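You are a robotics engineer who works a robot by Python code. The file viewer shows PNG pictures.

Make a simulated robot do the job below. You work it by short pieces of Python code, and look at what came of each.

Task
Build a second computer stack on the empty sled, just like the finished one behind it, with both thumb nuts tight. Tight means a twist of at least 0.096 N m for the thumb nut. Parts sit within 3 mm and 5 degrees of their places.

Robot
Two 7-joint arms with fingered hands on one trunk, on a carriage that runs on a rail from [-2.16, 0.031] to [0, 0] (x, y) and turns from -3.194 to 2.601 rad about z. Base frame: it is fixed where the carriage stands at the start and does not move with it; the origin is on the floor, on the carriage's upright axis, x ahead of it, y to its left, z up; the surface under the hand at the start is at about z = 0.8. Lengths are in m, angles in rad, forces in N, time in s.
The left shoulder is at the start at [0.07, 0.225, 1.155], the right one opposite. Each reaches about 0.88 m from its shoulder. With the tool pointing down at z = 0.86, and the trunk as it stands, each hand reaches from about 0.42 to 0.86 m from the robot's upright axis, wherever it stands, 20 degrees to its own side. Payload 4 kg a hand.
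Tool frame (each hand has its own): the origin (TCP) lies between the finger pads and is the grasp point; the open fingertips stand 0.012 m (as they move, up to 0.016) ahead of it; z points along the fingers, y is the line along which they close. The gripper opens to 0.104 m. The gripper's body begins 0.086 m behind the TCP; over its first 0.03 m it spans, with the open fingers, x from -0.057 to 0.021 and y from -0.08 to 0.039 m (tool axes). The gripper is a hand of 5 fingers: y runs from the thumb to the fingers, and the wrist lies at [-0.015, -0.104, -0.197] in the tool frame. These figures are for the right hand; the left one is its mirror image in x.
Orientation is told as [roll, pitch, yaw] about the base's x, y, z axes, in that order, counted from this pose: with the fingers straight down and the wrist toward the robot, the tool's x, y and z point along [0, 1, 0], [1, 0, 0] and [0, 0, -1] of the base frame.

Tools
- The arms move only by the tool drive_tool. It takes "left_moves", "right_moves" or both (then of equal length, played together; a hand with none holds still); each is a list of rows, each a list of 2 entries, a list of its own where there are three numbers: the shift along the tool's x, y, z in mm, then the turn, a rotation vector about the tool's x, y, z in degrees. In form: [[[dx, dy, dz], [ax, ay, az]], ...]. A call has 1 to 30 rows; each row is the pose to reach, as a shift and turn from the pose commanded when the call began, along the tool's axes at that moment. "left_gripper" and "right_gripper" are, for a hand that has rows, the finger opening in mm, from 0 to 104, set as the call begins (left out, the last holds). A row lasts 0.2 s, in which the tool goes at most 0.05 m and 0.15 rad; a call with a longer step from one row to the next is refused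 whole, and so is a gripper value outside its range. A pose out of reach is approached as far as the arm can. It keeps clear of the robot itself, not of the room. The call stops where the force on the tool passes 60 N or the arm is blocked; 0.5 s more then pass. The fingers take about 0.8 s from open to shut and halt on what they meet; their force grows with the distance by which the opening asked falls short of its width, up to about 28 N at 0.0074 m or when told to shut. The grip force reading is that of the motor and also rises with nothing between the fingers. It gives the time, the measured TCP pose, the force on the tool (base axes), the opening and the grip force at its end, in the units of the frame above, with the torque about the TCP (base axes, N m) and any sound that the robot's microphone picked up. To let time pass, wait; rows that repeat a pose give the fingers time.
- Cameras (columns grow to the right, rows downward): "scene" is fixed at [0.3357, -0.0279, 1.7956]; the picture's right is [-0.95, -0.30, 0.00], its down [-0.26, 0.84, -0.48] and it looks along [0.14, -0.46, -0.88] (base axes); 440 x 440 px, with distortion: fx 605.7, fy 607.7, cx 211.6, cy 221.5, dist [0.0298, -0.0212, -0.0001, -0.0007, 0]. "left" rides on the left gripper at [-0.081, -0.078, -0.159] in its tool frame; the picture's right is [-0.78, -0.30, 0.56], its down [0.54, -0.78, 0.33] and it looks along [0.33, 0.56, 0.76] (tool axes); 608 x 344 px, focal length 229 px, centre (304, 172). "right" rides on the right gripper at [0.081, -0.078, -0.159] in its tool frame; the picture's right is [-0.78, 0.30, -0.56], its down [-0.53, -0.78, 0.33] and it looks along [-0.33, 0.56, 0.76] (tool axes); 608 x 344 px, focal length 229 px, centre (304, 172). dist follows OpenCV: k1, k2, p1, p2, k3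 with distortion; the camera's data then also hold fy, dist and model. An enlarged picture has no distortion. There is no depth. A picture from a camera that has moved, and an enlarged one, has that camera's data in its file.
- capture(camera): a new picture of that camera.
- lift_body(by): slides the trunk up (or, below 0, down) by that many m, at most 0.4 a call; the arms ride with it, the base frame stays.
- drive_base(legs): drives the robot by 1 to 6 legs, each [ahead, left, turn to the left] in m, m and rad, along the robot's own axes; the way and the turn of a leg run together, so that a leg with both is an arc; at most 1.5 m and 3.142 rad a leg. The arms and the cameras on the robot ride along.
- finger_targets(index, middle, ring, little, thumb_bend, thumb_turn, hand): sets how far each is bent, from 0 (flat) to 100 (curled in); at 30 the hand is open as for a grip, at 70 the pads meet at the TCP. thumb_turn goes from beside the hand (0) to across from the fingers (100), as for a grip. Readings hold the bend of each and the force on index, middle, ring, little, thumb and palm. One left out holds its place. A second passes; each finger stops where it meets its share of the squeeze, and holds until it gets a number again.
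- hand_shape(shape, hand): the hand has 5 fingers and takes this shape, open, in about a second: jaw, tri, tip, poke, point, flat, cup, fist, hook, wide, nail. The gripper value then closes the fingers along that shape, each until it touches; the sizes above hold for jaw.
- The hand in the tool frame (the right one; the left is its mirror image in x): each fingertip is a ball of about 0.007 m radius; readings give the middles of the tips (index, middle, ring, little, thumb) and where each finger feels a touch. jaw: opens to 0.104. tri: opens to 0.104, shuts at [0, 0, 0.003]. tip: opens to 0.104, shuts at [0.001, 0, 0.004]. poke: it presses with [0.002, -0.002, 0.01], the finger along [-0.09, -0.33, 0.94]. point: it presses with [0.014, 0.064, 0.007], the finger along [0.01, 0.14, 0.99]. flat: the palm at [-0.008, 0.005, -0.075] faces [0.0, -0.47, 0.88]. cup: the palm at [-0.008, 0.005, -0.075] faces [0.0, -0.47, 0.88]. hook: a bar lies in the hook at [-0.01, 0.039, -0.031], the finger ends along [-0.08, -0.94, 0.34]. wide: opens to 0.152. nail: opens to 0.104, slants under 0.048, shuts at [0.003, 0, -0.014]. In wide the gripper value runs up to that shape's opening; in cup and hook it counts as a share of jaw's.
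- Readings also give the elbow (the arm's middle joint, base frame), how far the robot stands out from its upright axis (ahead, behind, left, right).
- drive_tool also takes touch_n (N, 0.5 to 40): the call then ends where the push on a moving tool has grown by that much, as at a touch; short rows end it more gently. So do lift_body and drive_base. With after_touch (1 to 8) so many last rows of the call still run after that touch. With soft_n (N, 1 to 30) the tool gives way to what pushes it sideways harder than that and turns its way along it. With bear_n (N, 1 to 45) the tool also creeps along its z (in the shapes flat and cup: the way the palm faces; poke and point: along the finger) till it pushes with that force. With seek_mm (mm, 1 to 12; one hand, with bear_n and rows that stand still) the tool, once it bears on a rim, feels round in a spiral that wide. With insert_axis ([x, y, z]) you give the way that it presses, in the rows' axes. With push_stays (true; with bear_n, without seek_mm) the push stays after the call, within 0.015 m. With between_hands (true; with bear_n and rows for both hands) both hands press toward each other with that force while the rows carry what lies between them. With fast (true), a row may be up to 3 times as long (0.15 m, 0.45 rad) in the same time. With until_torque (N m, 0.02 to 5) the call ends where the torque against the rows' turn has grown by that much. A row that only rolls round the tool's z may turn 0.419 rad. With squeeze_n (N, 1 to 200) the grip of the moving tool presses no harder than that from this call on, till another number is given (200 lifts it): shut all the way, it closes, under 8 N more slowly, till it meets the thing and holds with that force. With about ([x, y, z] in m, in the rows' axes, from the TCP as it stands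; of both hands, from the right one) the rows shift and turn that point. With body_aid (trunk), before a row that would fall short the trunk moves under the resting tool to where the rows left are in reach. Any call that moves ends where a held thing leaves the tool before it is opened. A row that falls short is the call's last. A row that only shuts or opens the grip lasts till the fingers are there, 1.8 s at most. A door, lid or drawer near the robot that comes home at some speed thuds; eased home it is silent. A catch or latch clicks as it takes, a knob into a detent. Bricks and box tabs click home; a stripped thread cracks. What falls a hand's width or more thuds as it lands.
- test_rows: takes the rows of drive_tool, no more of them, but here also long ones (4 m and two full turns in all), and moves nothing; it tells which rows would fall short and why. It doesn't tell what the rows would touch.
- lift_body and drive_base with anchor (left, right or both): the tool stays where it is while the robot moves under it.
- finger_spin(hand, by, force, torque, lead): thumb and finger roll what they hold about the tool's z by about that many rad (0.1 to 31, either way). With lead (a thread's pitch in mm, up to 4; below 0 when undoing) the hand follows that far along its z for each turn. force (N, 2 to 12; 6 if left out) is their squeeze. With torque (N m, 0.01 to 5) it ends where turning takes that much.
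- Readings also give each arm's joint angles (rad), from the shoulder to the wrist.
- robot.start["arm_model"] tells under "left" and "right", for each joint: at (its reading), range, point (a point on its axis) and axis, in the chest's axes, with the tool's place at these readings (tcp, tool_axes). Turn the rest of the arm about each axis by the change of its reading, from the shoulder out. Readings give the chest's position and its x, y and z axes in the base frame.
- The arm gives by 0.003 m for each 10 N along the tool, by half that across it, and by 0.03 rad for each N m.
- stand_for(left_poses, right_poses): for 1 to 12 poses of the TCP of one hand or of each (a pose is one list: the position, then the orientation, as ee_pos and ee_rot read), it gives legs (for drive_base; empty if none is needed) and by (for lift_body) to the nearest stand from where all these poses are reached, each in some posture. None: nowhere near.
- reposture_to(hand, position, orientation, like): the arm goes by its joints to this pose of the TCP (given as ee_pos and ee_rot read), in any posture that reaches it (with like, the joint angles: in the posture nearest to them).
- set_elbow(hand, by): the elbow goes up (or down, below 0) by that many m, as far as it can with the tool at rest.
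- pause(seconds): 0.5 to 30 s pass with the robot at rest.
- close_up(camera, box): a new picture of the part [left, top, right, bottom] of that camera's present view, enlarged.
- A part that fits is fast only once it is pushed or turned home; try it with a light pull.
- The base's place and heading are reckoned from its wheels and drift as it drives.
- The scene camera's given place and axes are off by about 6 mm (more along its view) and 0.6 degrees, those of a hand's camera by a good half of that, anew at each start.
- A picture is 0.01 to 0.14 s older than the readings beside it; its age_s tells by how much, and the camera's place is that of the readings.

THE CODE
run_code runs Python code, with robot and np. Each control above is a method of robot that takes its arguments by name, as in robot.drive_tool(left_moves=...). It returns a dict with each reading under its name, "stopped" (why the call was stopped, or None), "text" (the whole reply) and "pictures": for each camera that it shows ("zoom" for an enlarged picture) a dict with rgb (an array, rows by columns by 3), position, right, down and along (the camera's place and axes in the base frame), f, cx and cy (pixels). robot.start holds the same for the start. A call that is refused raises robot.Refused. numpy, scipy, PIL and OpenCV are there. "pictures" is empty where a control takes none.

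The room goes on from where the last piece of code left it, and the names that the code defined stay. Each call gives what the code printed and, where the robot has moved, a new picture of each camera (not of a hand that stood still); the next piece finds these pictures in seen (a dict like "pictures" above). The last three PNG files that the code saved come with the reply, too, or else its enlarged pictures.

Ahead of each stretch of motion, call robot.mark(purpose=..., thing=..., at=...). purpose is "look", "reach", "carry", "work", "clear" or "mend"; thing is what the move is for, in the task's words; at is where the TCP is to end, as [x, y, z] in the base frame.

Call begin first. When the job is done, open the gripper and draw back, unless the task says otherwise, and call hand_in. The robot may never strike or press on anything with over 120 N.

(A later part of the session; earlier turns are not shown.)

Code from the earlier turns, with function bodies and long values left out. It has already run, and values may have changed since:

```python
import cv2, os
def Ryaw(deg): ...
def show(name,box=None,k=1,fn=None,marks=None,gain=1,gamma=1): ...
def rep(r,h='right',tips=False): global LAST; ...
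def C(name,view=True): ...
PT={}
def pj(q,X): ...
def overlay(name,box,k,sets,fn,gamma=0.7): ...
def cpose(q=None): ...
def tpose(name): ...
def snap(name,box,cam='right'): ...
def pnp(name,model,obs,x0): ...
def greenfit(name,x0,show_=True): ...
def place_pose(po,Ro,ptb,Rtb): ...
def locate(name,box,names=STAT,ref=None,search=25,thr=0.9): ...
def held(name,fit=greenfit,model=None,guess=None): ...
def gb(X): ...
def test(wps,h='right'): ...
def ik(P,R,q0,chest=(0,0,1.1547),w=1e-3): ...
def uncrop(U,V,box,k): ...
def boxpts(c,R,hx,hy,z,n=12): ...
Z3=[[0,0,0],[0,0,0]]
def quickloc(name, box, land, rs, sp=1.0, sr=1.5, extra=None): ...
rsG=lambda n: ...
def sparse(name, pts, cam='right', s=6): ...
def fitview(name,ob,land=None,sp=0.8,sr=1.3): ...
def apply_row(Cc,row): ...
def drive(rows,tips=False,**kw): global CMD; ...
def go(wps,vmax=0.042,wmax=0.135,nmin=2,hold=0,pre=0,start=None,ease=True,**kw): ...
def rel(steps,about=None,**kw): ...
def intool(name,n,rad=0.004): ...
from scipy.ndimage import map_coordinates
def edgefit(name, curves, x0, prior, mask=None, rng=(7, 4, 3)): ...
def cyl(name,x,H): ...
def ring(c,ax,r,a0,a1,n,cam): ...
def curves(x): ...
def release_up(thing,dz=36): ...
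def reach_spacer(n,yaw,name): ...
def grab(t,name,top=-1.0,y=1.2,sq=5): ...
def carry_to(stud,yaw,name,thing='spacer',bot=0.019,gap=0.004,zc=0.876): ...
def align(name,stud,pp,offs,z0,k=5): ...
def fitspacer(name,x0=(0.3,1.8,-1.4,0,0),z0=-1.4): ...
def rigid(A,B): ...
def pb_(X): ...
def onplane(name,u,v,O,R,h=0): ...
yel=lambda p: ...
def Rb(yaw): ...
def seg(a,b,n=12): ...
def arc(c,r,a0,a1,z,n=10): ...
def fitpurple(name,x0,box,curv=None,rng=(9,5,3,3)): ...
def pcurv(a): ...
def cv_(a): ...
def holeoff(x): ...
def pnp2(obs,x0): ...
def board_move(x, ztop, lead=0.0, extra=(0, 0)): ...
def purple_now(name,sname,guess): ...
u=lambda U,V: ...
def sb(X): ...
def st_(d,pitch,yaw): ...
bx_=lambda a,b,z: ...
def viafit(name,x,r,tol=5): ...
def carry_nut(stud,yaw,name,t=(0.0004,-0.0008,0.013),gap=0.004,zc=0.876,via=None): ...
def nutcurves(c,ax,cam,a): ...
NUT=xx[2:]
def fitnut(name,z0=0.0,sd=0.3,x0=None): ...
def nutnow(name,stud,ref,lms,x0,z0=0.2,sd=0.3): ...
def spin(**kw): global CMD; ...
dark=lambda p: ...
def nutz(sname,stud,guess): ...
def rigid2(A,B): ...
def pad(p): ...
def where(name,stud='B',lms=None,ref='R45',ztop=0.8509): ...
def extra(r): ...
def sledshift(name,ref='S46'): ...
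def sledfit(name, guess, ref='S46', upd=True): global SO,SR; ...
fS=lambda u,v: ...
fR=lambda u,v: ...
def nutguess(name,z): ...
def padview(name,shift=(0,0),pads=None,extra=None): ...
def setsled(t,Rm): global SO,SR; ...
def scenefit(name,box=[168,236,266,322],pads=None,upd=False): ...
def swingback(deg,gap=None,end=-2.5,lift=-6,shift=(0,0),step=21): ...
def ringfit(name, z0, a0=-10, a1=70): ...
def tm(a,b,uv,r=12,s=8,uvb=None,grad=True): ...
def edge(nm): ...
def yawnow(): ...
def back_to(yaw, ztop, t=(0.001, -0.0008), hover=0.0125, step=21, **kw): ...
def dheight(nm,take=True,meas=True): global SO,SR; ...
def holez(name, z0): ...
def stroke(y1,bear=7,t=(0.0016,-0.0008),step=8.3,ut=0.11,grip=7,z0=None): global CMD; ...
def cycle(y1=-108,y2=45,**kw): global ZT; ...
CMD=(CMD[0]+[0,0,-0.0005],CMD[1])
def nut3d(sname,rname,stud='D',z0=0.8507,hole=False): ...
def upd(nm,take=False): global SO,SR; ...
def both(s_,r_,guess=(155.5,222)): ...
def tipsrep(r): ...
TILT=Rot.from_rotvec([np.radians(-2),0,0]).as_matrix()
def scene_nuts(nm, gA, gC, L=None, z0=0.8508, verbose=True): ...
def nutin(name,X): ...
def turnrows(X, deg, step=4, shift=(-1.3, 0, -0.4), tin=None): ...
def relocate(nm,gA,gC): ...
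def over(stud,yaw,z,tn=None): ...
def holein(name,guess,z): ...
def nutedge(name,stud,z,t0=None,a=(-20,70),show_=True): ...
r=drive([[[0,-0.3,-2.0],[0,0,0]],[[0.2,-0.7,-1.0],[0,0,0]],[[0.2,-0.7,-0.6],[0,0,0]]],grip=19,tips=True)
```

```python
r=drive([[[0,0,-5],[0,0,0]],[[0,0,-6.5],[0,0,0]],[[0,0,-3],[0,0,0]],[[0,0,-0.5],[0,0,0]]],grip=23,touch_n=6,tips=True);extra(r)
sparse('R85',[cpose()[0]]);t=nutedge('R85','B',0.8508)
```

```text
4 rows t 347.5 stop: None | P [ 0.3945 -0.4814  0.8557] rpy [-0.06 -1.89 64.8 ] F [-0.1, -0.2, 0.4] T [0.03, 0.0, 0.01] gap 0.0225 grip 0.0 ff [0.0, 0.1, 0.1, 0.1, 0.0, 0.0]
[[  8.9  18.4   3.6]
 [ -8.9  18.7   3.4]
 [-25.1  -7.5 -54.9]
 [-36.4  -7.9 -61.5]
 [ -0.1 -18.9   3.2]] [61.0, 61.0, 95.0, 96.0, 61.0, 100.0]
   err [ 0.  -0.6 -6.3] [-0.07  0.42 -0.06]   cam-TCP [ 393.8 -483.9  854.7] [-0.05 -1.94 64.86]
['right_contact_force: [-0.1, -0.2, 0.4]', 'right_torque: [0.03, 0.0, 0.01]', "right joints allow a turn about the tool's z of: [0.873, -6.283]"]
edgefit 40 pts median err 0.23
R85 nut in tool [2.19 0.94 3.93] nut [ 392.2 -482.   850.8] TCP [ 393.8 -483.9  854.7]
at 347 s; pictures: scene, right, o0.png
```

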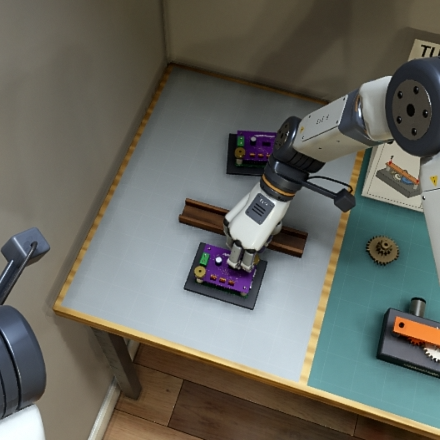

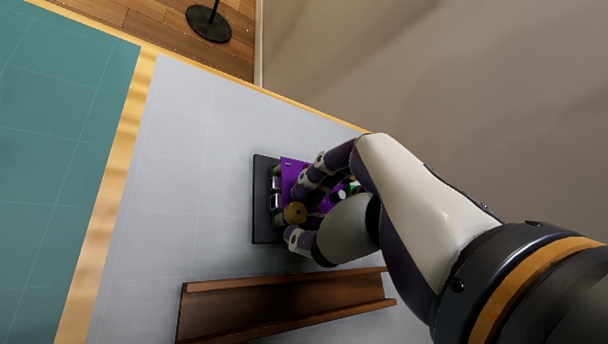

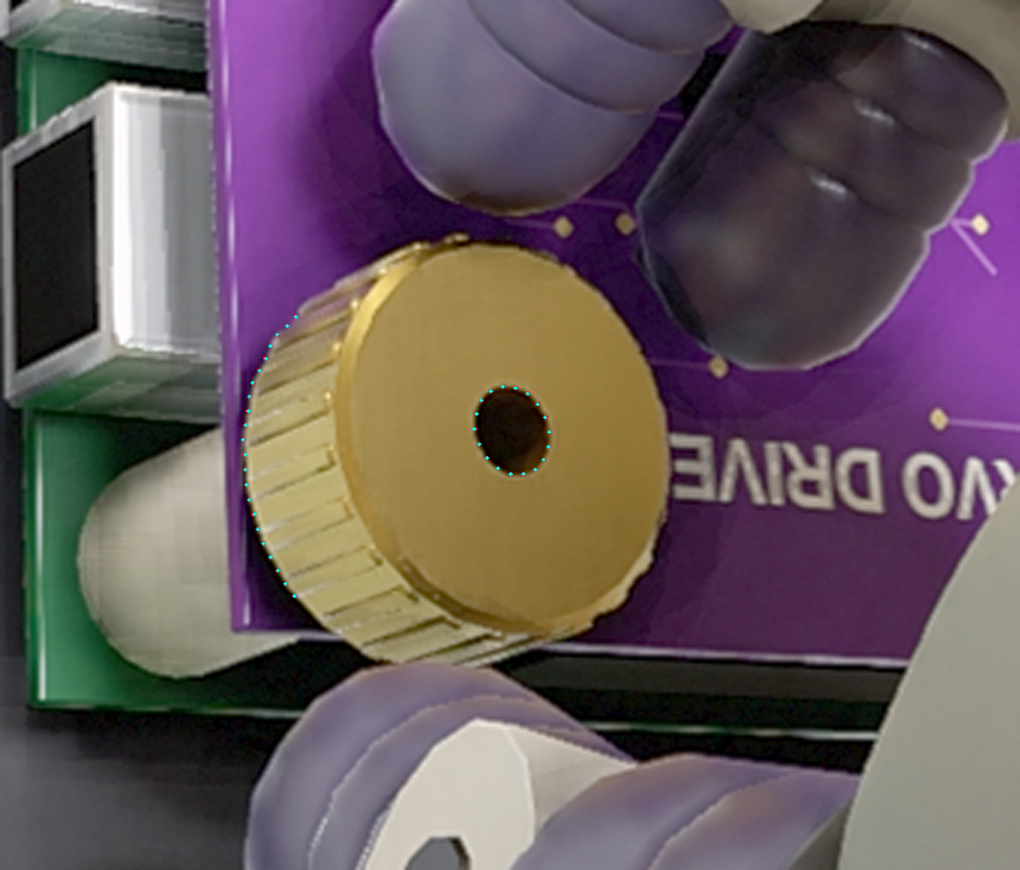

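```python
r=drive([[[0,0,-0.6],[0,0,0]]]*8,grip=7,squeeze_n=20,bear_n=12,push_stays=True,tips=True);extra(r)
sparse('R86',[cpose()[0]]);t=nutedge('R86','B',0.8508)
snap('S86',[176,232,274,318],'scene');print([tm('S81','S86',uv)[0] for uv in [(200,97),(412,330),(144,232)]])
```

```text
8 rows t 350.2 stop: None | P [ 0.3959 -0.482   0.8518] rpy [-0.11 -2.18 64.8 ] F [-1.4, -1.3, 11.5] T [0.02, -0.01, -0.03] gap 0.013 grip 19.3 ff [12.4, 8.5, 0.0, 0.0, 20.2, 0.0]
[[  8.6  12.    3.9]
 [ -9.1  10.4   1.9]
 [-25.3  -4.8 -64.8]
 [-37.8  -5.6 -70.7]
 [  0.3 -13.4   2.7]] [65.0, 69.0, 100.0, 100.0, 65.0, 100.0]
right_touch [[0.007, 0.0103, 0.0037], [-0.0051, 0.0075, 0.0053], None, None, [0.0001, -0.0082, 0.0023]]
   cam-TCP [ 395.4 -484.4  852.2] [-0.29 -2.12 64.74]
['right_contact_force: [-1.4, -1.3, 11.5]', 'right_mean force: [-1.14, -1.88, 11.22]', 'right_still pressing with: 12', 'right_torque: [0.02, -0.01, -0.03]', 'right_touch: [[0.007, 0.0103, 0.0037], [-0.0051, 0.0075, 0.0053], -, -, [0.0001, -0.0082, 0.0023]]', "right joints allow a turn about the tool's z of: [0.873, -6.283]"]
edgefit 40 pts median err 0.02
R86 nut in tool [2.28 1.37 1.44] nut [ 394.  -482.1  850.8] TCP [ 395.4 -484.4  852.2]
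[array([-0.0378,  0.0099]), array([-0.0567, -0.1239]), array([-0.0948,  0.0149])]
at 350 s; pictures: scene, right, o0.png
```

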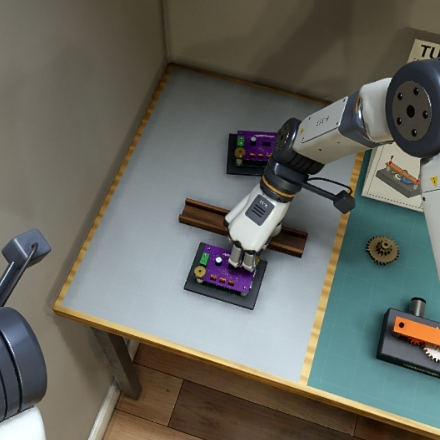

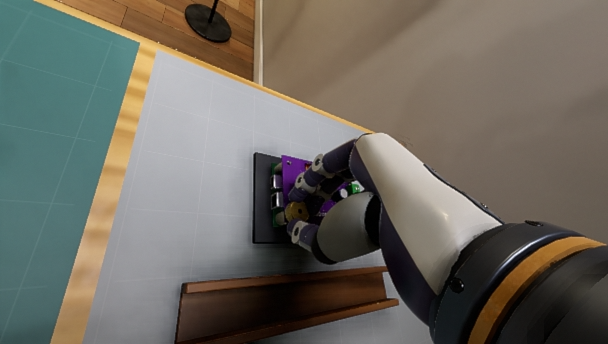

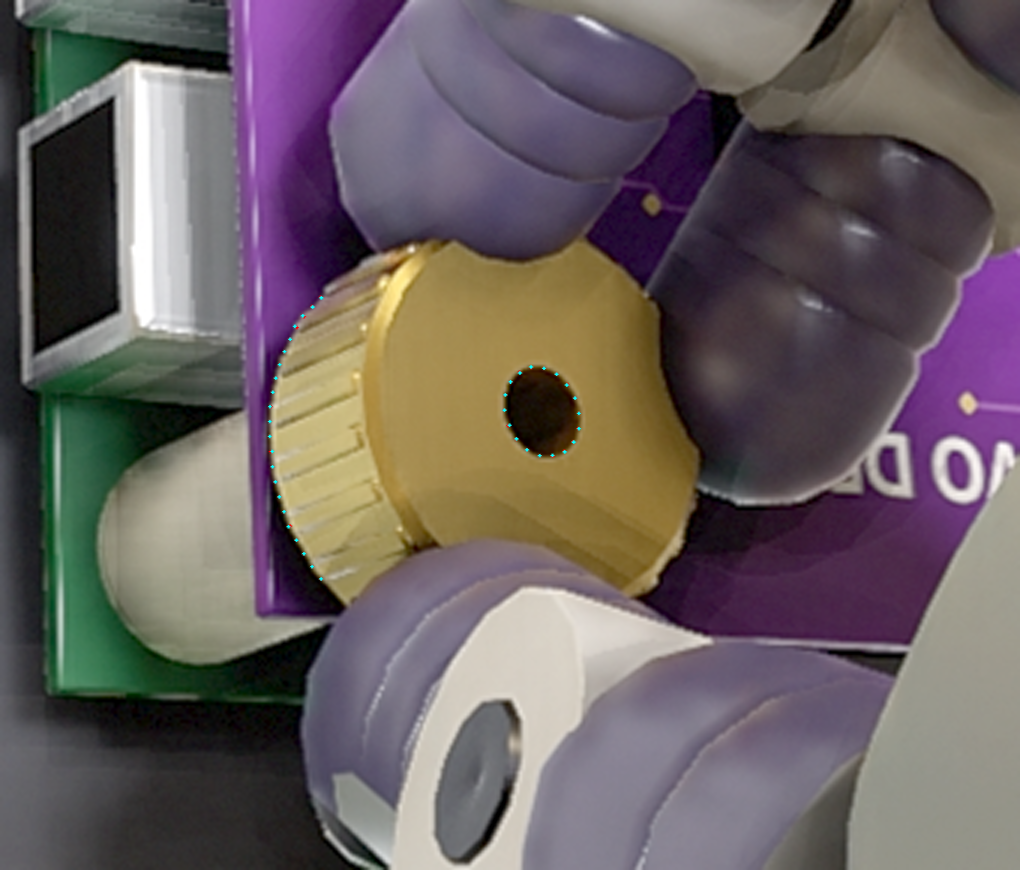

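```python
rows=turnrows(None,35,step=2.5,shift=(0,0,-1.3),tin=(2.2,1.3,3))
r=drive(rows,until_torque=0.13,tips=True);extra(r)
sparse('R87',[cpose()[0]]);t=nutedge('R87','B',0.8508)
snap('S87',[176,232,274,318],'scene');print([tm('S81','S87',uv)[0] for uv in [(200,97),(412,330),(144,232)]])
```

```text
14 rows t 354.0 stop: stopped in row 13 (right hand): the torque grew by the amount asked; the commanded pose is now the measured one | P [ 0.3941 -0.4832  0.8524] rpy [-0.17 -1.83 37.3 ] F [-0.9, -1.7, 2.5] T [0.02, 0.03, 0.14] gap 0.0115 grip 19.0 ff [16.9, 3.4, 0.1, 0.0, 19.4, 0.1]
[[  8.4  13.7   4.3]
 [-10.3  10.4   1.7]
 [-25.1  -4.6 -65.3]
 [-37.8  -5.6 -70.7]
 [ -2.9 -11.1   2.5]] [64.0, 69.0, 100.0, 100.0, 65.0, 100.0]
right_touch [[0.0067, 0.011, 0.0035], [-0.0051, 0.0067, 0.0016], None, None, [-0.0003, -0.0066, 0.0025]]
   cam-TCP [ 394.9 -485.1  853.1] [-0.11 -1.93 37.29]
['right_contact_force: [-0.9, -1.7, 2.5]', 'right_torque: [0.02, 0.03, 0.14]', 'right_touch: [[0.0067, 0.011, 0.0035], [-0.0051, 0.0067, 0.0016], -, -, [-0.0003, -0.0066, 0.0025]]', "right joints allow a turn about the tool's z of: [0.524, -6.283]", 'stopped in row 13 (right hand): the torque grew by the amount asked; the commanded pose is now the measured one']
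edgefit 40 pts median err 0.26
R87 nut in tool [2.8  2.4  2.35] nut [ 395.2 -481.4  850.8] TCP [ 394.9 -485.1  853.1]
[array([-0.1005, -0.0139]), array([-0.0843, -0.1129]), array([-0.0971,  0.0369])]
at 354 s; pictures: scene, right, o0.png
```

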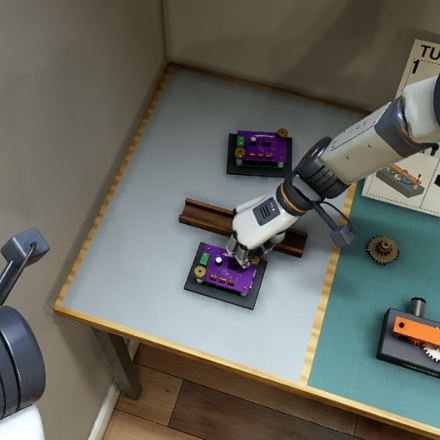

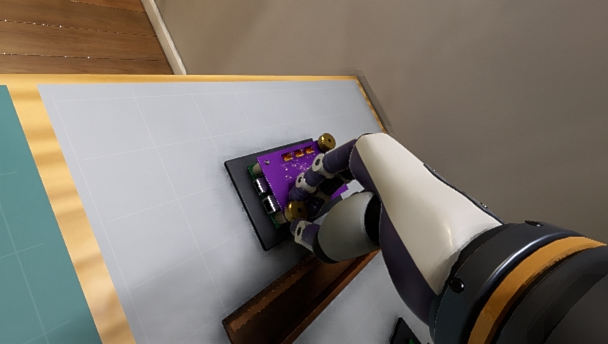

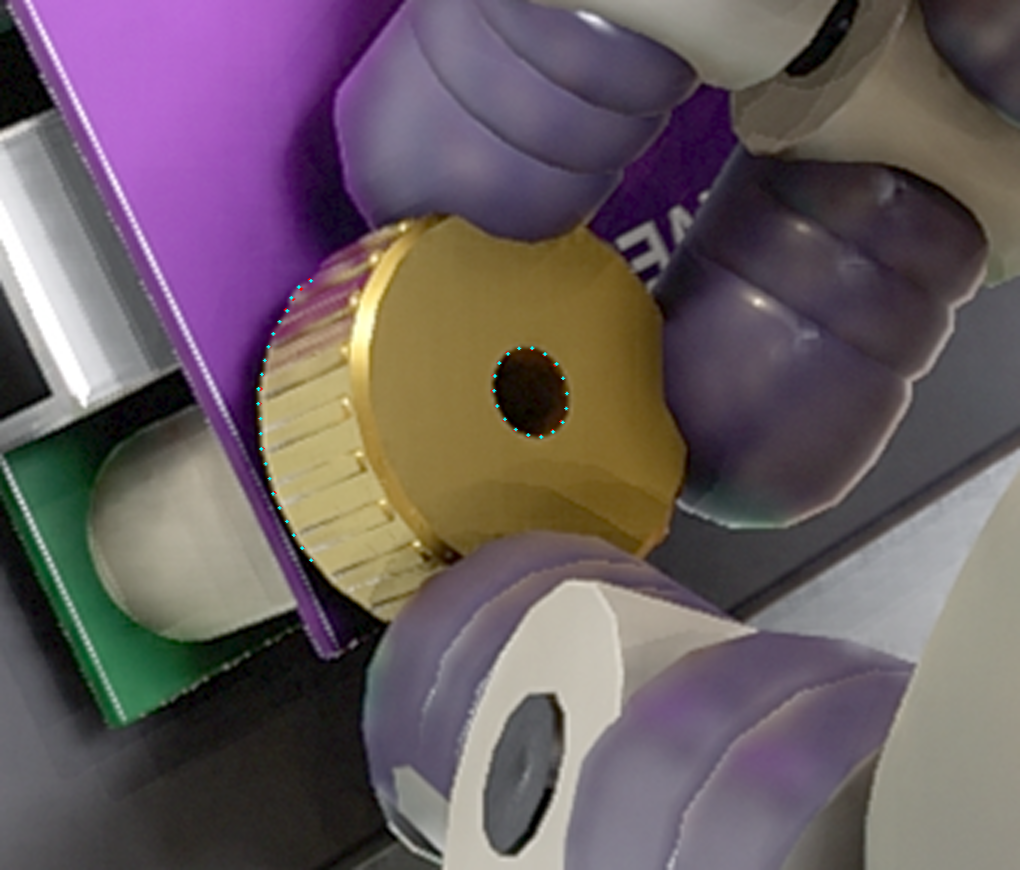

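```python
r=robot.pause(seconds=0.5);rep(r,tips=True);extra(r)
```

```text
t 354.5 stop: None | P [ 0.3942 -0.4833  0.8523] rpy [-0.06 -1.83 37.3 ] F [0.0, -2.1, 1.4] T [0.07, 0.02, 0.16] gap 0.0121 grip 19.0 ff [17.8, 3.3, 0.0, 0.1, 19.9, 0.1]
[[  8.1  15.1   4.4]
 [ -9.7   9.    1.9]
 [-25.1  -4.6 -65.3]
 [-37.8  -5.6 -70.7]
 [ -1.6 -11.4   0.5]] [64.0, 70.0, 100.0, 100.0, 65.0, 100.0]
right_touch [[0.0075, 0.0111, 0.004], [-0.0049, 0.0074, 0.002], None, None, [-0.0002, -0.0067, 0.0024]]
['right_contact_force: [0.0, -2.1, 1.4]', 'right_mean force: [-0.84, -1.05, 3.29]', 'right_torque: [0.07, 0.02, 0.16]', 'right_touch: [[0.0075, 0.0111, 0.004], [-0.0049, 0.0074, 0.002], -, -, [-0.0002, -0.0067, 0.0024]]']
at 355 s; pictures: scene
```

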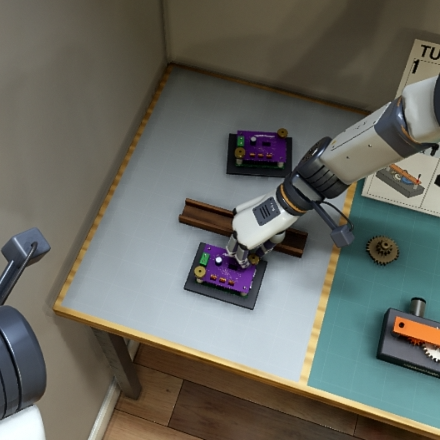

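```python
P,R=CMD
robot.mark(purpose='clear',thing='thumb nut',at=[float(P[0]),float(P[1]),0.872])
r=rel([(0,0,0.5),(0,0,5),(2,1,14),(9,6,21)],grip=24)
assert not r['stopped']
TN=np.array([0.0006,0.0008,0])
tg,Rs=over('D',41,0.8605)
robot.mark(purpose='reach',thing='thumb nut',at=[float(tg[0]),float(tg[1]),0.859])
P,R=CMD;d=tg-P;d[2]=0;u_=d/np.linalg.norm(d)
mid=P+0.55*d;mid[2]=0.878
pre=tg-0.004*u_;pre[2]=0.871
r=go([(mid,Rs),(pre,Rs),(tg-0.001*u_,Rs)],vmax=0.036,hold=1,tips=True);print(r['right_joint angles'])
snap('S88',[176,232,274,318],'scene');print([tm('S81','S88',uv)[0] for uv in [(412,330),(465,466),(545,180)]])
P,R=padview('R88');t=nutedge('R88','D',0.851)
```

```text
4 rows t 356.4 stop: None | P [ 0.4039 -0.4777  0.8713] rpy [ 0.   -1.89 37.01] F [-0.4, 0.6, 0.1] T [0.0, -0.01, 0.02] gap 0.0261 grip 0.0 ff [0.1, 0.1, 0.0, 0.0, 0.1, 0.0]
   err [ 1.3 -0.7 -1.7] [ 0.   -0.03 -0.32]   cam-TCP [ 405.5 -479.8  872.6] [-0.13 -1.96 36.98]
5 rows t 357.7 stop: None | P [ 0.4731 -0.43    0.8565] rpy [ 0.   -1.83 40.51] F [0.6, 0.3, 0.2] T [-0.03, -0.02, -0.01] gap 0.0256 grip 0.0 ff [0.0, 0.0, 0.1, 0.1, 0.0, 0.0]
[[  8.1  18.9   3. ]
 [ -8.6  19.3   3.2]
 [-25.   -6.5 -55.9]
 [-37.2  -8.4 -62.3]
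 [  0.2 -20.2   3.1]] [61.0, 61.0, 95.0, 96.0, 60.0, 100.0]
   err [ 0.2 -0.8 -3.3] [-0.17 -0.05 -0.48]   cam-TCP [ 473.2 -432.7  857.3] [-0.16 -1.93 40.53]
[-0.684, 2.334, -0.328, 1.768, 0.785, 0.497, 0.909]
[array([-0.081 ,  0.0075]), array([-0.0957, -0.0104]), array([ 0.046 , -0.2569])]
shift [ 5 -3] ['q1', 'q2', 'q3', 'q4', 'q5', 'q6', 'q7', 'q8', 'q9', 'q10', 'q11']
R88 11 landmarks, view [-0.33 -0.02 -0.56 -0.15  0.97 -0.37] rms 0.92 {'q2': [-1.1, -1.6], 'q5': [1.3, -1.5], 'q7': [-1.7, 1.3]}
TCP [ 472.7 -432.8  856.7] [-0.13 -1.88 40.5 ]
edgefit 40 pts median err 0.25
R88 nut in tool [1.15 3.   5.76] nut [ 474.4 -429.8  851. ] TCP [ 472.7 -432.8  856.7]
at 358 s; pictures: scene, right, o0.png
```

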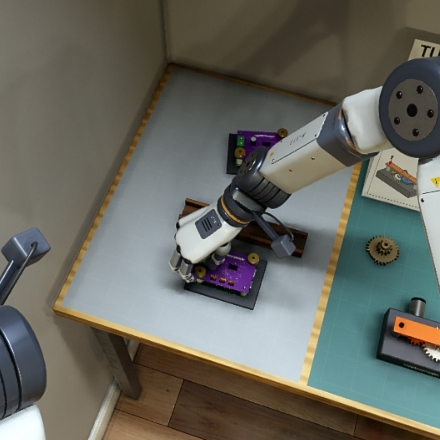

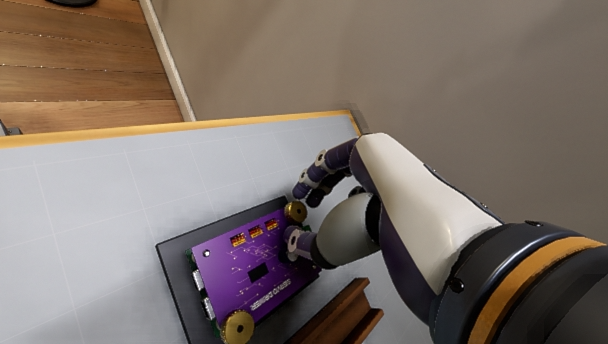

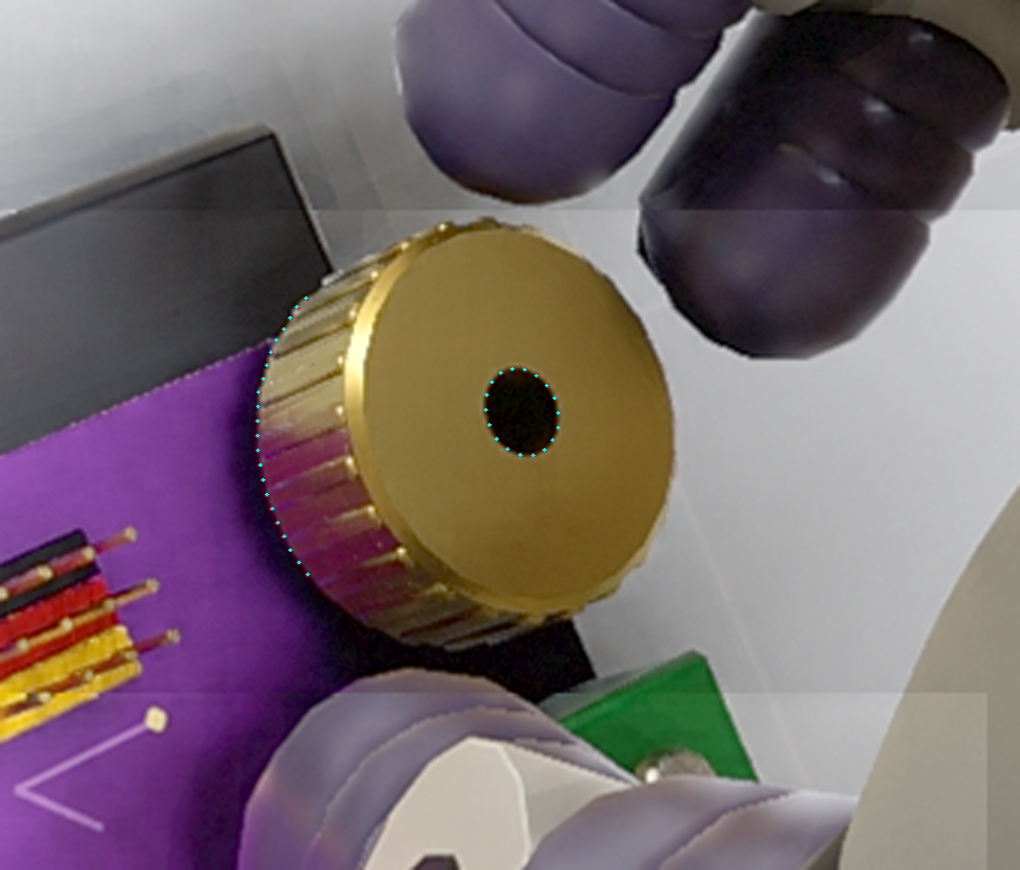

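```python
r=drive([[[0,1.4,-1.3],[0,0,0]]]*2)
P,R=padview('R89');t=nutedge('R89','D',0.851)
```

```text
2 rows t 358.3 stop: None | P [ 0.4751 -0.43    0.8582] rpy [ 0.   -1.95 40.97] F [0.2, -0.5, 0.3] T [-0.02, 0.02, -0.01] gap 0.0256 grip 0.0 ff [0.1, 0.1, 0.1, 0.0, 0.0, 0.0]
   err [ 0.7 -1.  -1.8] [-0.08 -0.02  0.01]   cam-TCP [ 474.6 -431.9  859.7] [-0.1  -1.95 40.92]
shift [6 5] ['q1', 'q2', 'q3', 'q4', 'q5', 'q6', 'q7', 'q8', 'q9', 'q10', 'q11']
R89 11 landmarks, view [ 0.09  0.77 -0.85  0.15  0.79  0.4 ] rms 0.94 {'q2': [-1.1, -1.8], 'q7': [-1.7, 1.4], 'q11': [1.5, 0.1]}
TCP [ 474.6 -431.1  858.7] [-0.07 -1.92 40.94]
edgefit 40 pts median err 0.24
R89 nut in tool [1.01 0.43 7.76] nut [ 474.5 -429.9  851. ] TCP [ 474.6 -431.1  858.7]
at 358 s; pictures: scene, o0.png
```

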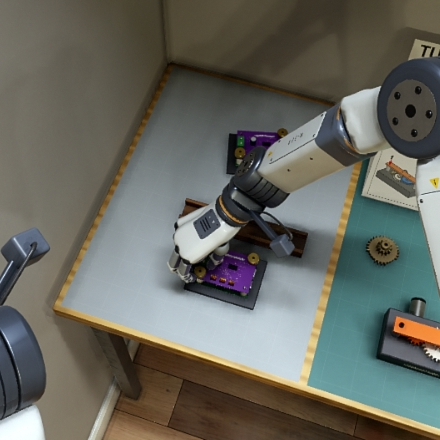

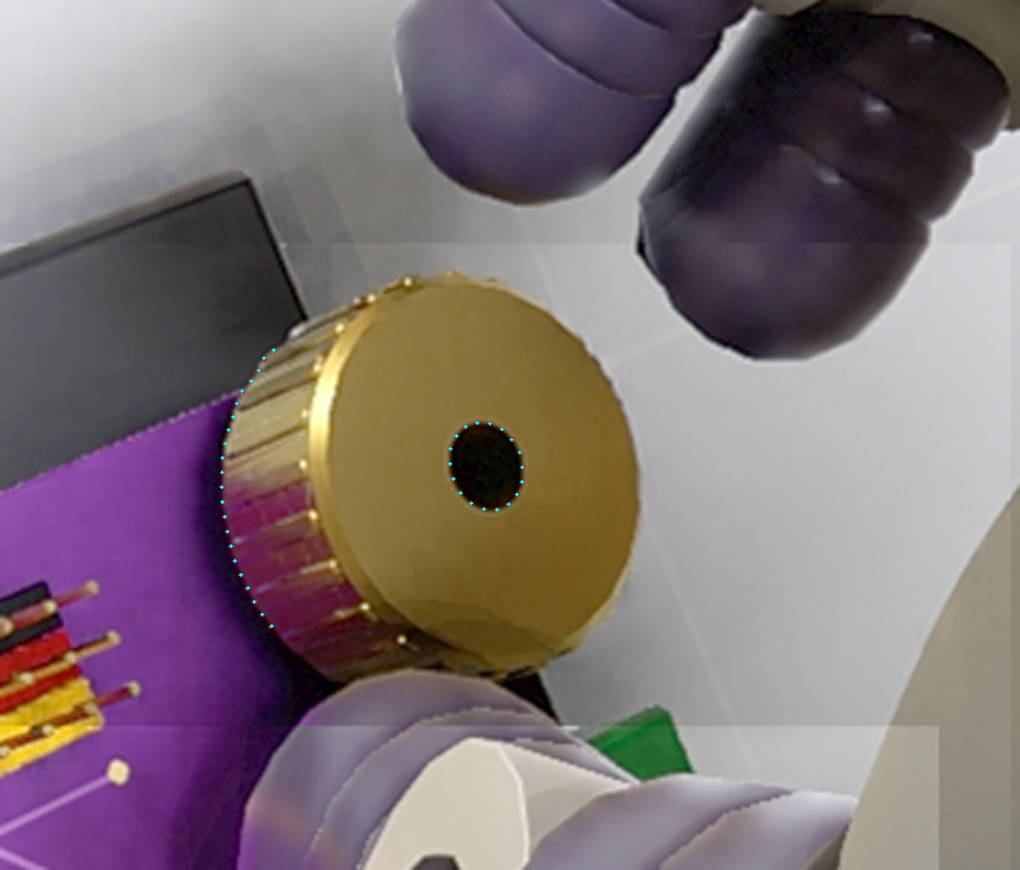

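```python
robot.mark(purpose='work',thing='thumb nut',at=[0.4746,-0.4305,0.858])
r=drive([Z3]*3,grip=5,squeeze_n=20,tips=True)
if min(np.array(r['right_finger forces'])[[0,1,4]])>0.8 or sum(r['right_finger forces'])>6:
    r=drive([Z3]*5,bear_n=15,push_stays=True,tips=True);extra(r)
P,R=padview('R90');t=nutedge('R90','D',0.851)
```

```text
3 rows t 360.1 stop: None | P [ 0.4747 -0.4297  0.8603] rpy [ 0.   -1.95 41.02] F [1.6, 0.7, 2.6] T [0.03, -0.03, 0.01] gap 0.01 grip 10.5 ff [2.1, 2.9, 0.0, 0.1, 4.5, 0.1]
[[  7.8   8.6   2.6]
 [ -8.7  10.7   4. ]
 [-24.4  -6.6 -60.3]
 [-35.5  -7.  -66.3]
 [  1.1  -7.8  -0.1]] [70.0, 67.0, 98.0, 99.0, 66.0, 100.0]
right_touch [[0.0059, 0.0088, 0.0096], [-0.0054, 0.0078, 0.0108], None, None, [-0.0007, -0.0083, 0.0084]]
   err [ 0.7 -1.4  0. ] [-0.13  0.01 -0.  ]   cam-TCP [ 475.1 -432.9  860.8] [-0.14 -1.88 40.91]
5 rows t 361.6 stop: None | P [ 0.4752 -0.4295  0.8601] rpy [-0.34 -1.95 40.85] F [0.1, -1.6, 14.9] T [-0.01, 0.07, -0.01] gap 0.0087 grip 13.9 ff [7.0, 6.9, 0.0, 0.1, 16.4, 0.0]
[[  9.1   8.4   3.6]
 [ -8.7  10.7   4. ]
 [-25.6  -5.8 -64.5]
 [-37.3  -5.6 -70.8]
 [  1.1  -7.8  -0.1]] [70.0, 67.0, 100.0, 100.0, 67.0, 100.0]
right_touch [[0.0061, 0.0082, 0.0105], [-0.005, 0.0087, 0.0102], None, None, [0.0001, -0.0092, 0.0092]]
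   cam-TCP [ 475.3 -431.3  861. ] [-0.36 -2.11 41.  ]
['right_contact_force: [0.1, -1.6, 14.9]', 'right_mean force: [0.38, -1.93, 12.43]', 'right_still pressing with: 15', 'right_torque: [-0.01, 0.07, -0.01]', 'right_touch: [[0.0061, 0.0082, 0.0105], [-0.005, 0.0087, 0.0102], -, -, [0.0001, -0.0092, 0.0092]]', "right joints allow a turn about the tool's z of: [3.491, -6.283]"]
shift [7 1] ['q1', 'q2', 'q3', 'q4', 'q5', 'q6', 'q7', 'q8', 'q9', 'q10', 'q11', 'q12']
R90 12 landmarks, view [-0.17  0.36 -1.22  0.14  0.74 -0.16] rms 0.97 {'q7': [-1.8, 1.2], 'q12': [1.6, -0.6]}
TCP [ 475.  -430.9  859.7] [-0.32 -2.08 40.99]
edgefit 32 pts median err 0.90
R90 nut in tool [1.79 4.26 8.82] nut [ 477.3 -426.6  851. ] TCP [ 475.  -430.9  859.7]
at 362 s; pictures: scene, right, o0.png
```

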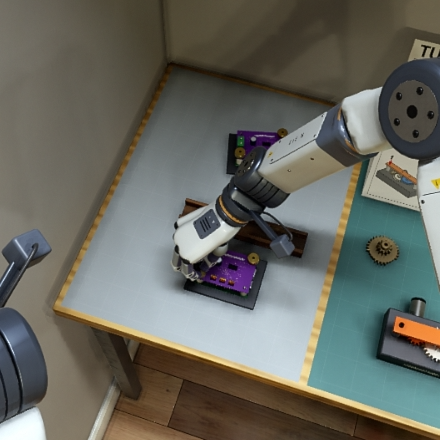

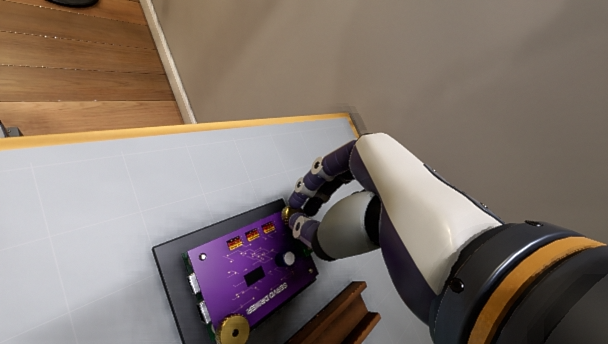

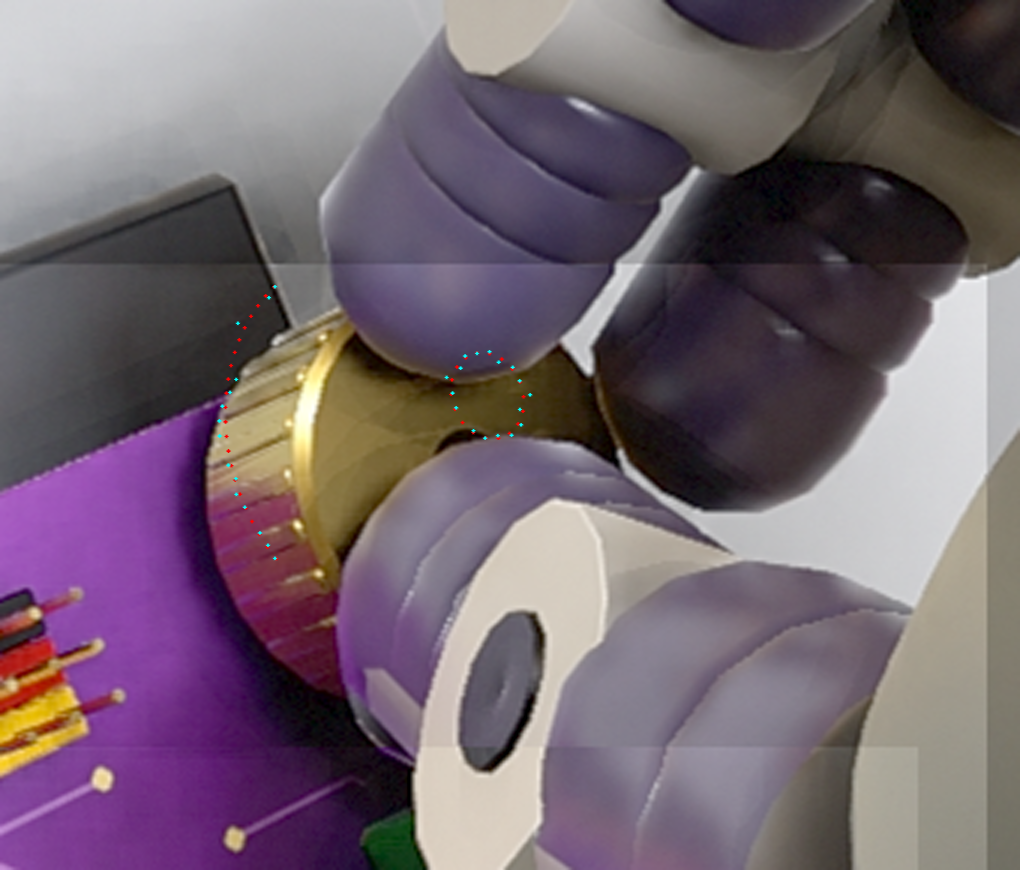

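```python
rows=turnrows(None,51,step=3,shift=(0,0,0),tin=(0.8,0.3,10))
r=drive(rows,bear_n=15,push_stays=True,until_torque=0.125,tips=True);extra(r)
snap('S91',[176,232,274,318],'scene');print([tm('S81','S91',uv)[0] for uv in [(412,330),(465,466),(545,180),(48,340)]])
sparse('R91',[cpose()[0]]);show('R91',box=[1550,1080,2000,1480],k=2.2,gamma=.7,fn='b.png')
```

```text
17 rows t 365.5 stop: None | P [ 0.4734 -0.427   0.8599] rpy [ -0.69  -1.83 -10.03] F [-3.3, -2.0, 14.2] T [-0.03, 0.11, 0.03] gap 0.009 grip 14.7 ff [4.7, 8.1, 0.0, 0.0, 21.9, 0.0]
[[  8.7   8.4   2.7]
 [ -8.7  10.7   4. ]
 [-25.6  -5.8 -64.5]
 [-36.1  -4.8 -71.1]
 [ -2.8  -7.6   1.3]] [70.0, 67.0, 100.0, 100.0, 67.0, 100.0]
right_touch [[0.0049, 0.0074, 0.0105], [-0.0046, 0.0089, 0.0113], None, None, [-0.0019, -0.0098, 0.0085]]
   cam-TCP [ 474.1 -428.9  860.3] [ -0.78  -1.79 -10.11]
['right_contact_force: [-3.3, -2.0, 14.2]', 'right_still pressing with: 15', 'right_torque: [-0.03, 0.11, 0.03]', 'right_touch: [[0.0049, 0.0074, 0.0105], [-0.0046, 0.0089, 0.0113], -, -, [-0.0019, -0.0098, 0.0085]]', "right joints allow a turn about the tool's z of: [2.443, -6.283]"]
[array([0.6834, 0.8852]), array([ 0.0125, -0.7171]), None, array([ 0.1061, -0.2572])]
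at 365 s; pictures: scene, right, b.png
```

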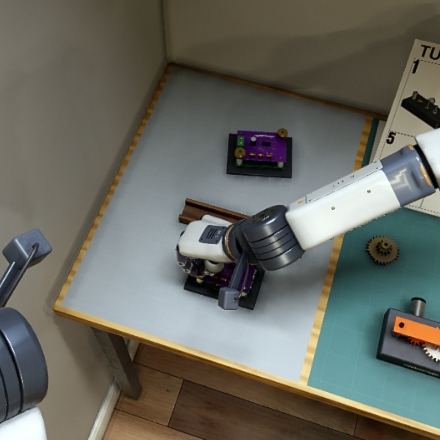

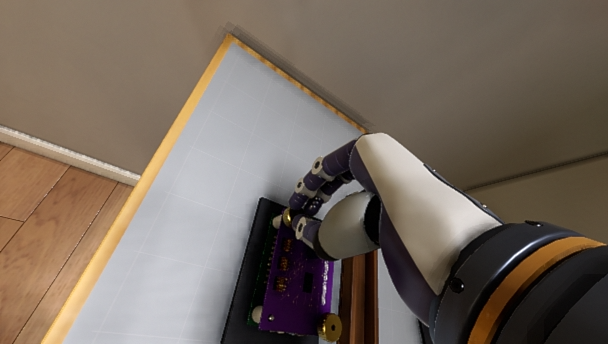

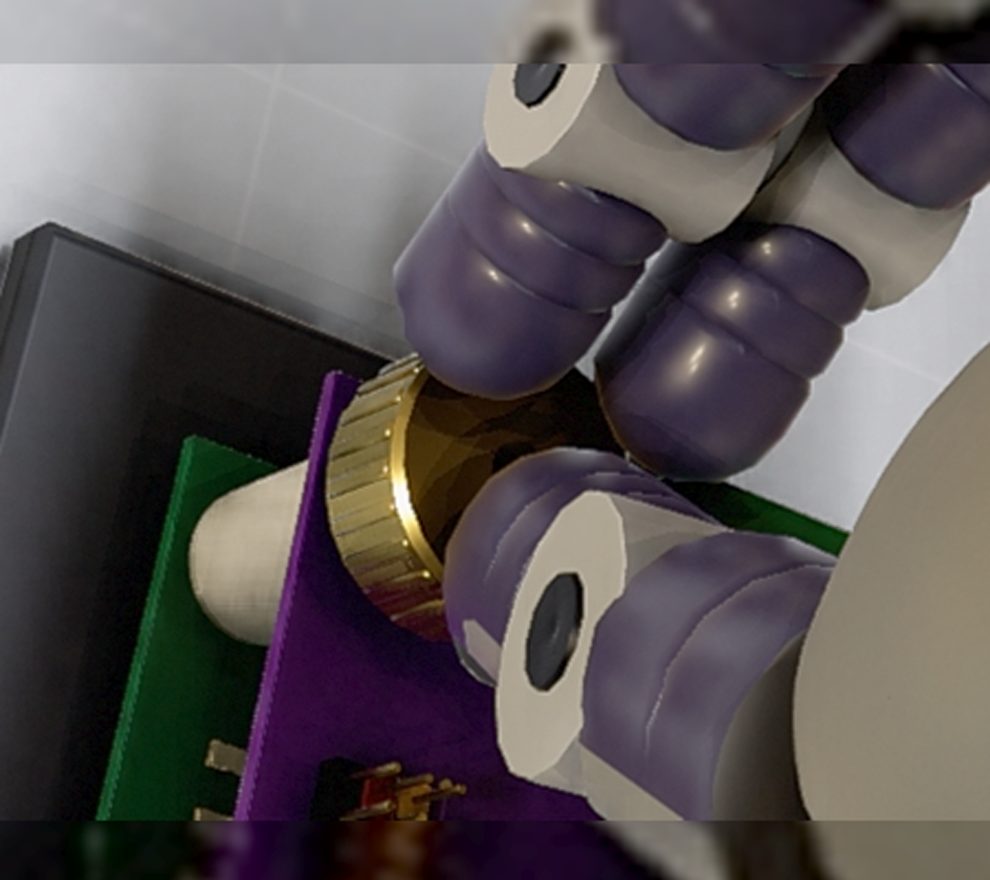

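```python
rows=turnrows(None,63,step=3,shift=(-0.7,-0.7,0),tin=(-0.5,-0.6,10))
print(robot.test_rows(right_moves=rows)['text'].split('\n')[0])
r=drive(rows,bear_n=15,push_stays=True,until_torque=0.11,tips=True);extra(r)
snap('S92',[176,232,274,318],'scene');print([tm('S81','S92',uv)[0] for uv in [(465,466),(545,180),(48,340)]])
sparse('R92',[cpose()[0]]);show('R92',box=[1550,1080,2000,1480],k=2.2,gamma=.7,fn='b.png')
```

```text
every row is in reach
21 rows t 367.5 stop: stopped in row 8 (right hand): the torque grew by the amount asked; the commanded pose is now the measured one | P [ 0.4737 -0.4267  0.86  ] rpy [ -0.34  -1.55 -26.41] F [0.2, -1.2, 3.0] T [-0.02, 0.09, 0.06] gap 0.0087 grip 14.6 ff [3.6, 13.2, 0.0, 0.1, 16.7, 0.1]
[[  8.7   8.4   2.7]
 [ -8.7  10.7   4. ]
 [-25.6  -5.8 -64.5]
 [-36.1  -4.8 -71.1]
 [ -2.8  -7.6   1.3]] [70.0, 67.0, 100.0, 100.0, 67.0, 100.0]
right_touch [[0.0043, 0.0082, 0.01], [-0.008, 0.0099, 0.0113], None, None, [-0.0023, -0.0092, 0.0084]]
   cam-TCP [ 475.4 -428.7  860.1] [ -0.35  -1.71 -26.33]
['right_contact_force: [0.2, -1.2, 3.0]', 'right_torque: [-0.02, 0.09, 0.06]', 'right_touch: [[0.0043, 0.0082, 0.01], [-0.008, 0.0099, 0.0113], -, -, [-0.0023, -0.0092, 0.0084]]', "right joints allow a turn about the tool's z of: [2.094, -0.698]", 'stopped in row 8 (right hand): the torque grew by the amount asked; the commanded pose is now the measured one']
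[array([ 0.014 , -0.7525]), None, array([ 0.2299, -0.3983])]
at 367 s; pictures: scene, right, b.png
```

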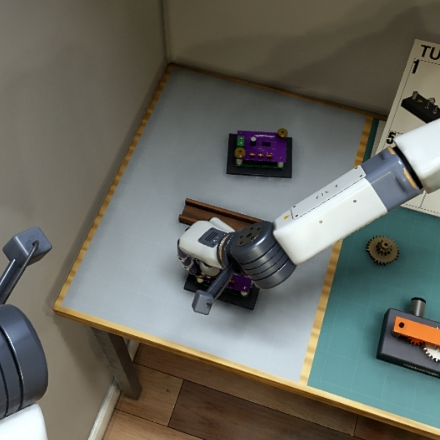

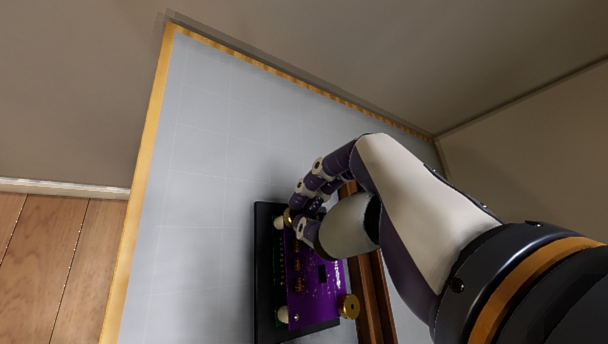

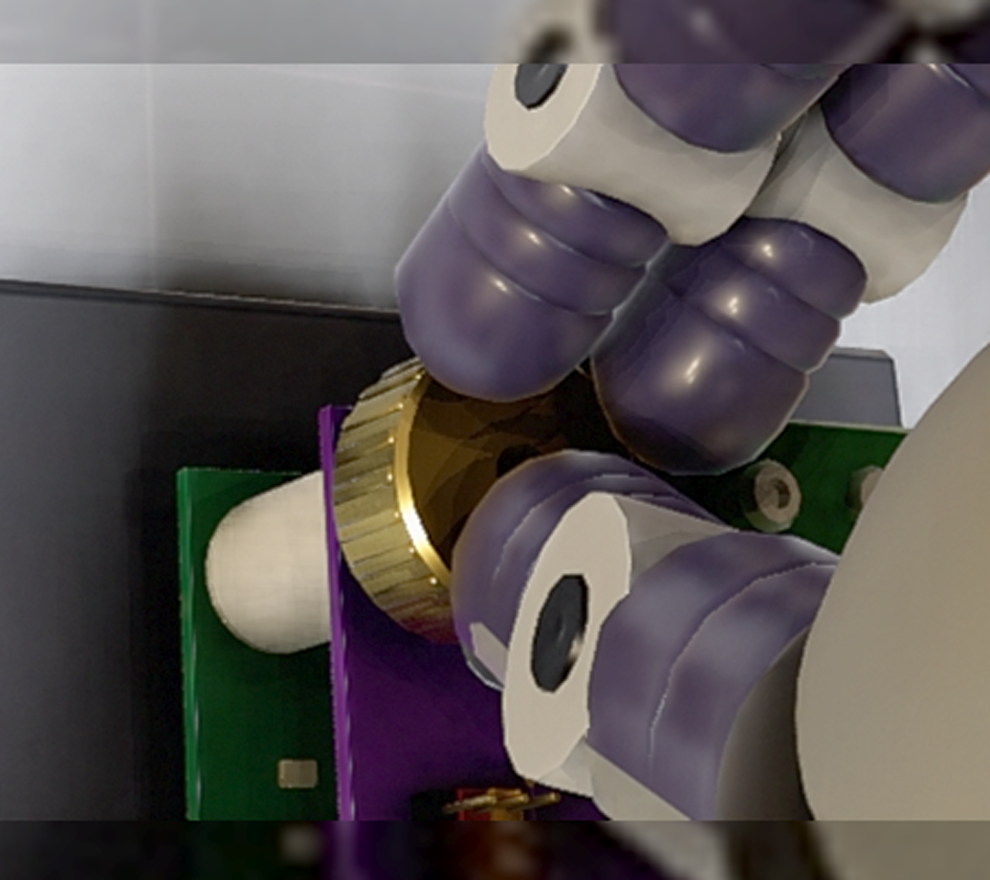

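```python
def regrip(yaw=44,name='R93',first=14):
    r=drive([[[0,0,-3],[0,0,-8]],[[0,0,-8],[0,0,-16]]],grip=first)
    assert not r['stopped']
    tg,Rs=over('D',yaw,0.8597)
    P,R=CMD;hi=tg.copy();hi[2]=0.868
    r=go([(hi,Ryaw(yaw-6)@TILT),(tg,Rs)],grip=23,hold=1,tips=True)
    P,R=padview(name);return nutedge(name,'D',0.8509)
t=regrip()
snap('S93',[176,232,274,318],'scene');print([tm('S81','S93',uv)[0] for uv in [(412,330),(465,466),(545,180),(48,340)]])
```

```text
2 rows t 368.4 stop: None | P [ 0.4755 -0.4288  0.866 ] rpy [ -0.86  -1.49 -10.89] F [-0.1, -0.1, 0.1] T [0.0, 0.02, 0.01] gap 0.0136 grip 0.2 ff [0.0, 0.1, 0.1, 0.1, 0.0, 0.0]
   err [ 0.5 -0.8 -1.6] [-0.15  0.02 -0.6 ]   cam-TCP [ 474.9 -428.5  866.8] [ -0.96  -1.56 -10.92]
9 rows t 370.8 stop: None | P [ 0.4737 -0.431   0.858 ] rpy [ 0.17 -2.18 43.54] F [-0.6, 0.7, -0.5] T [0.04, -0.03, 0.04] gap 0.0215 grip 0.1 ff [0.0, 0.0, 0.0, 0.1, 0.0, 0.1]
[[  9.4  17.6   4.3]
 [ -9.1  18.    4. ]
 [-25.   -7.1 -54.8]
 [-36.5  -7.3 -61.9]
 [  0.1 -19.7   2.6]] [61.0, 61.0, 95.0, 96.0, 62.0, 100.0]
   err [-0.  -0.8 -1.3] [ 0.27 -0.09 -0.48]   cam-TCP [ 474.  -431.4  858.3] [ 0.13 -2.25 43.52]
shift [-1 -1] ['q1', 'q2', 'q3', 'q4', 'q5', 'q6', 'q7', 'q8', 'q9', 'q10', 'q11']
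R93 11 landmarks, view [ 0.57 -0.25 -0.79 -0.36  0.57  1.05] rms 0.98 {'q2': [-1.3, -1.9], 'q7': [-1.6, 1.2], 'q11': [1.8, 0.0]}
TCP [ 474.5 -431.6  857.5] [ 0.14 -2.22 43.58]
edgefit 40 pts median err 0.25
R93 nut in tool [1.52 1.88 6.63] nut [ 475.  -429.   850.9] TCP [ 474.5 -431.6  857.5]
[array([ 1.0455, -0.9322]), array([-0.123, -0.089]), array([0.0241, 0.1036]), array([ 0.0153, -1.6329])]
at 371 s; pictures: scene, right, o0.png
```

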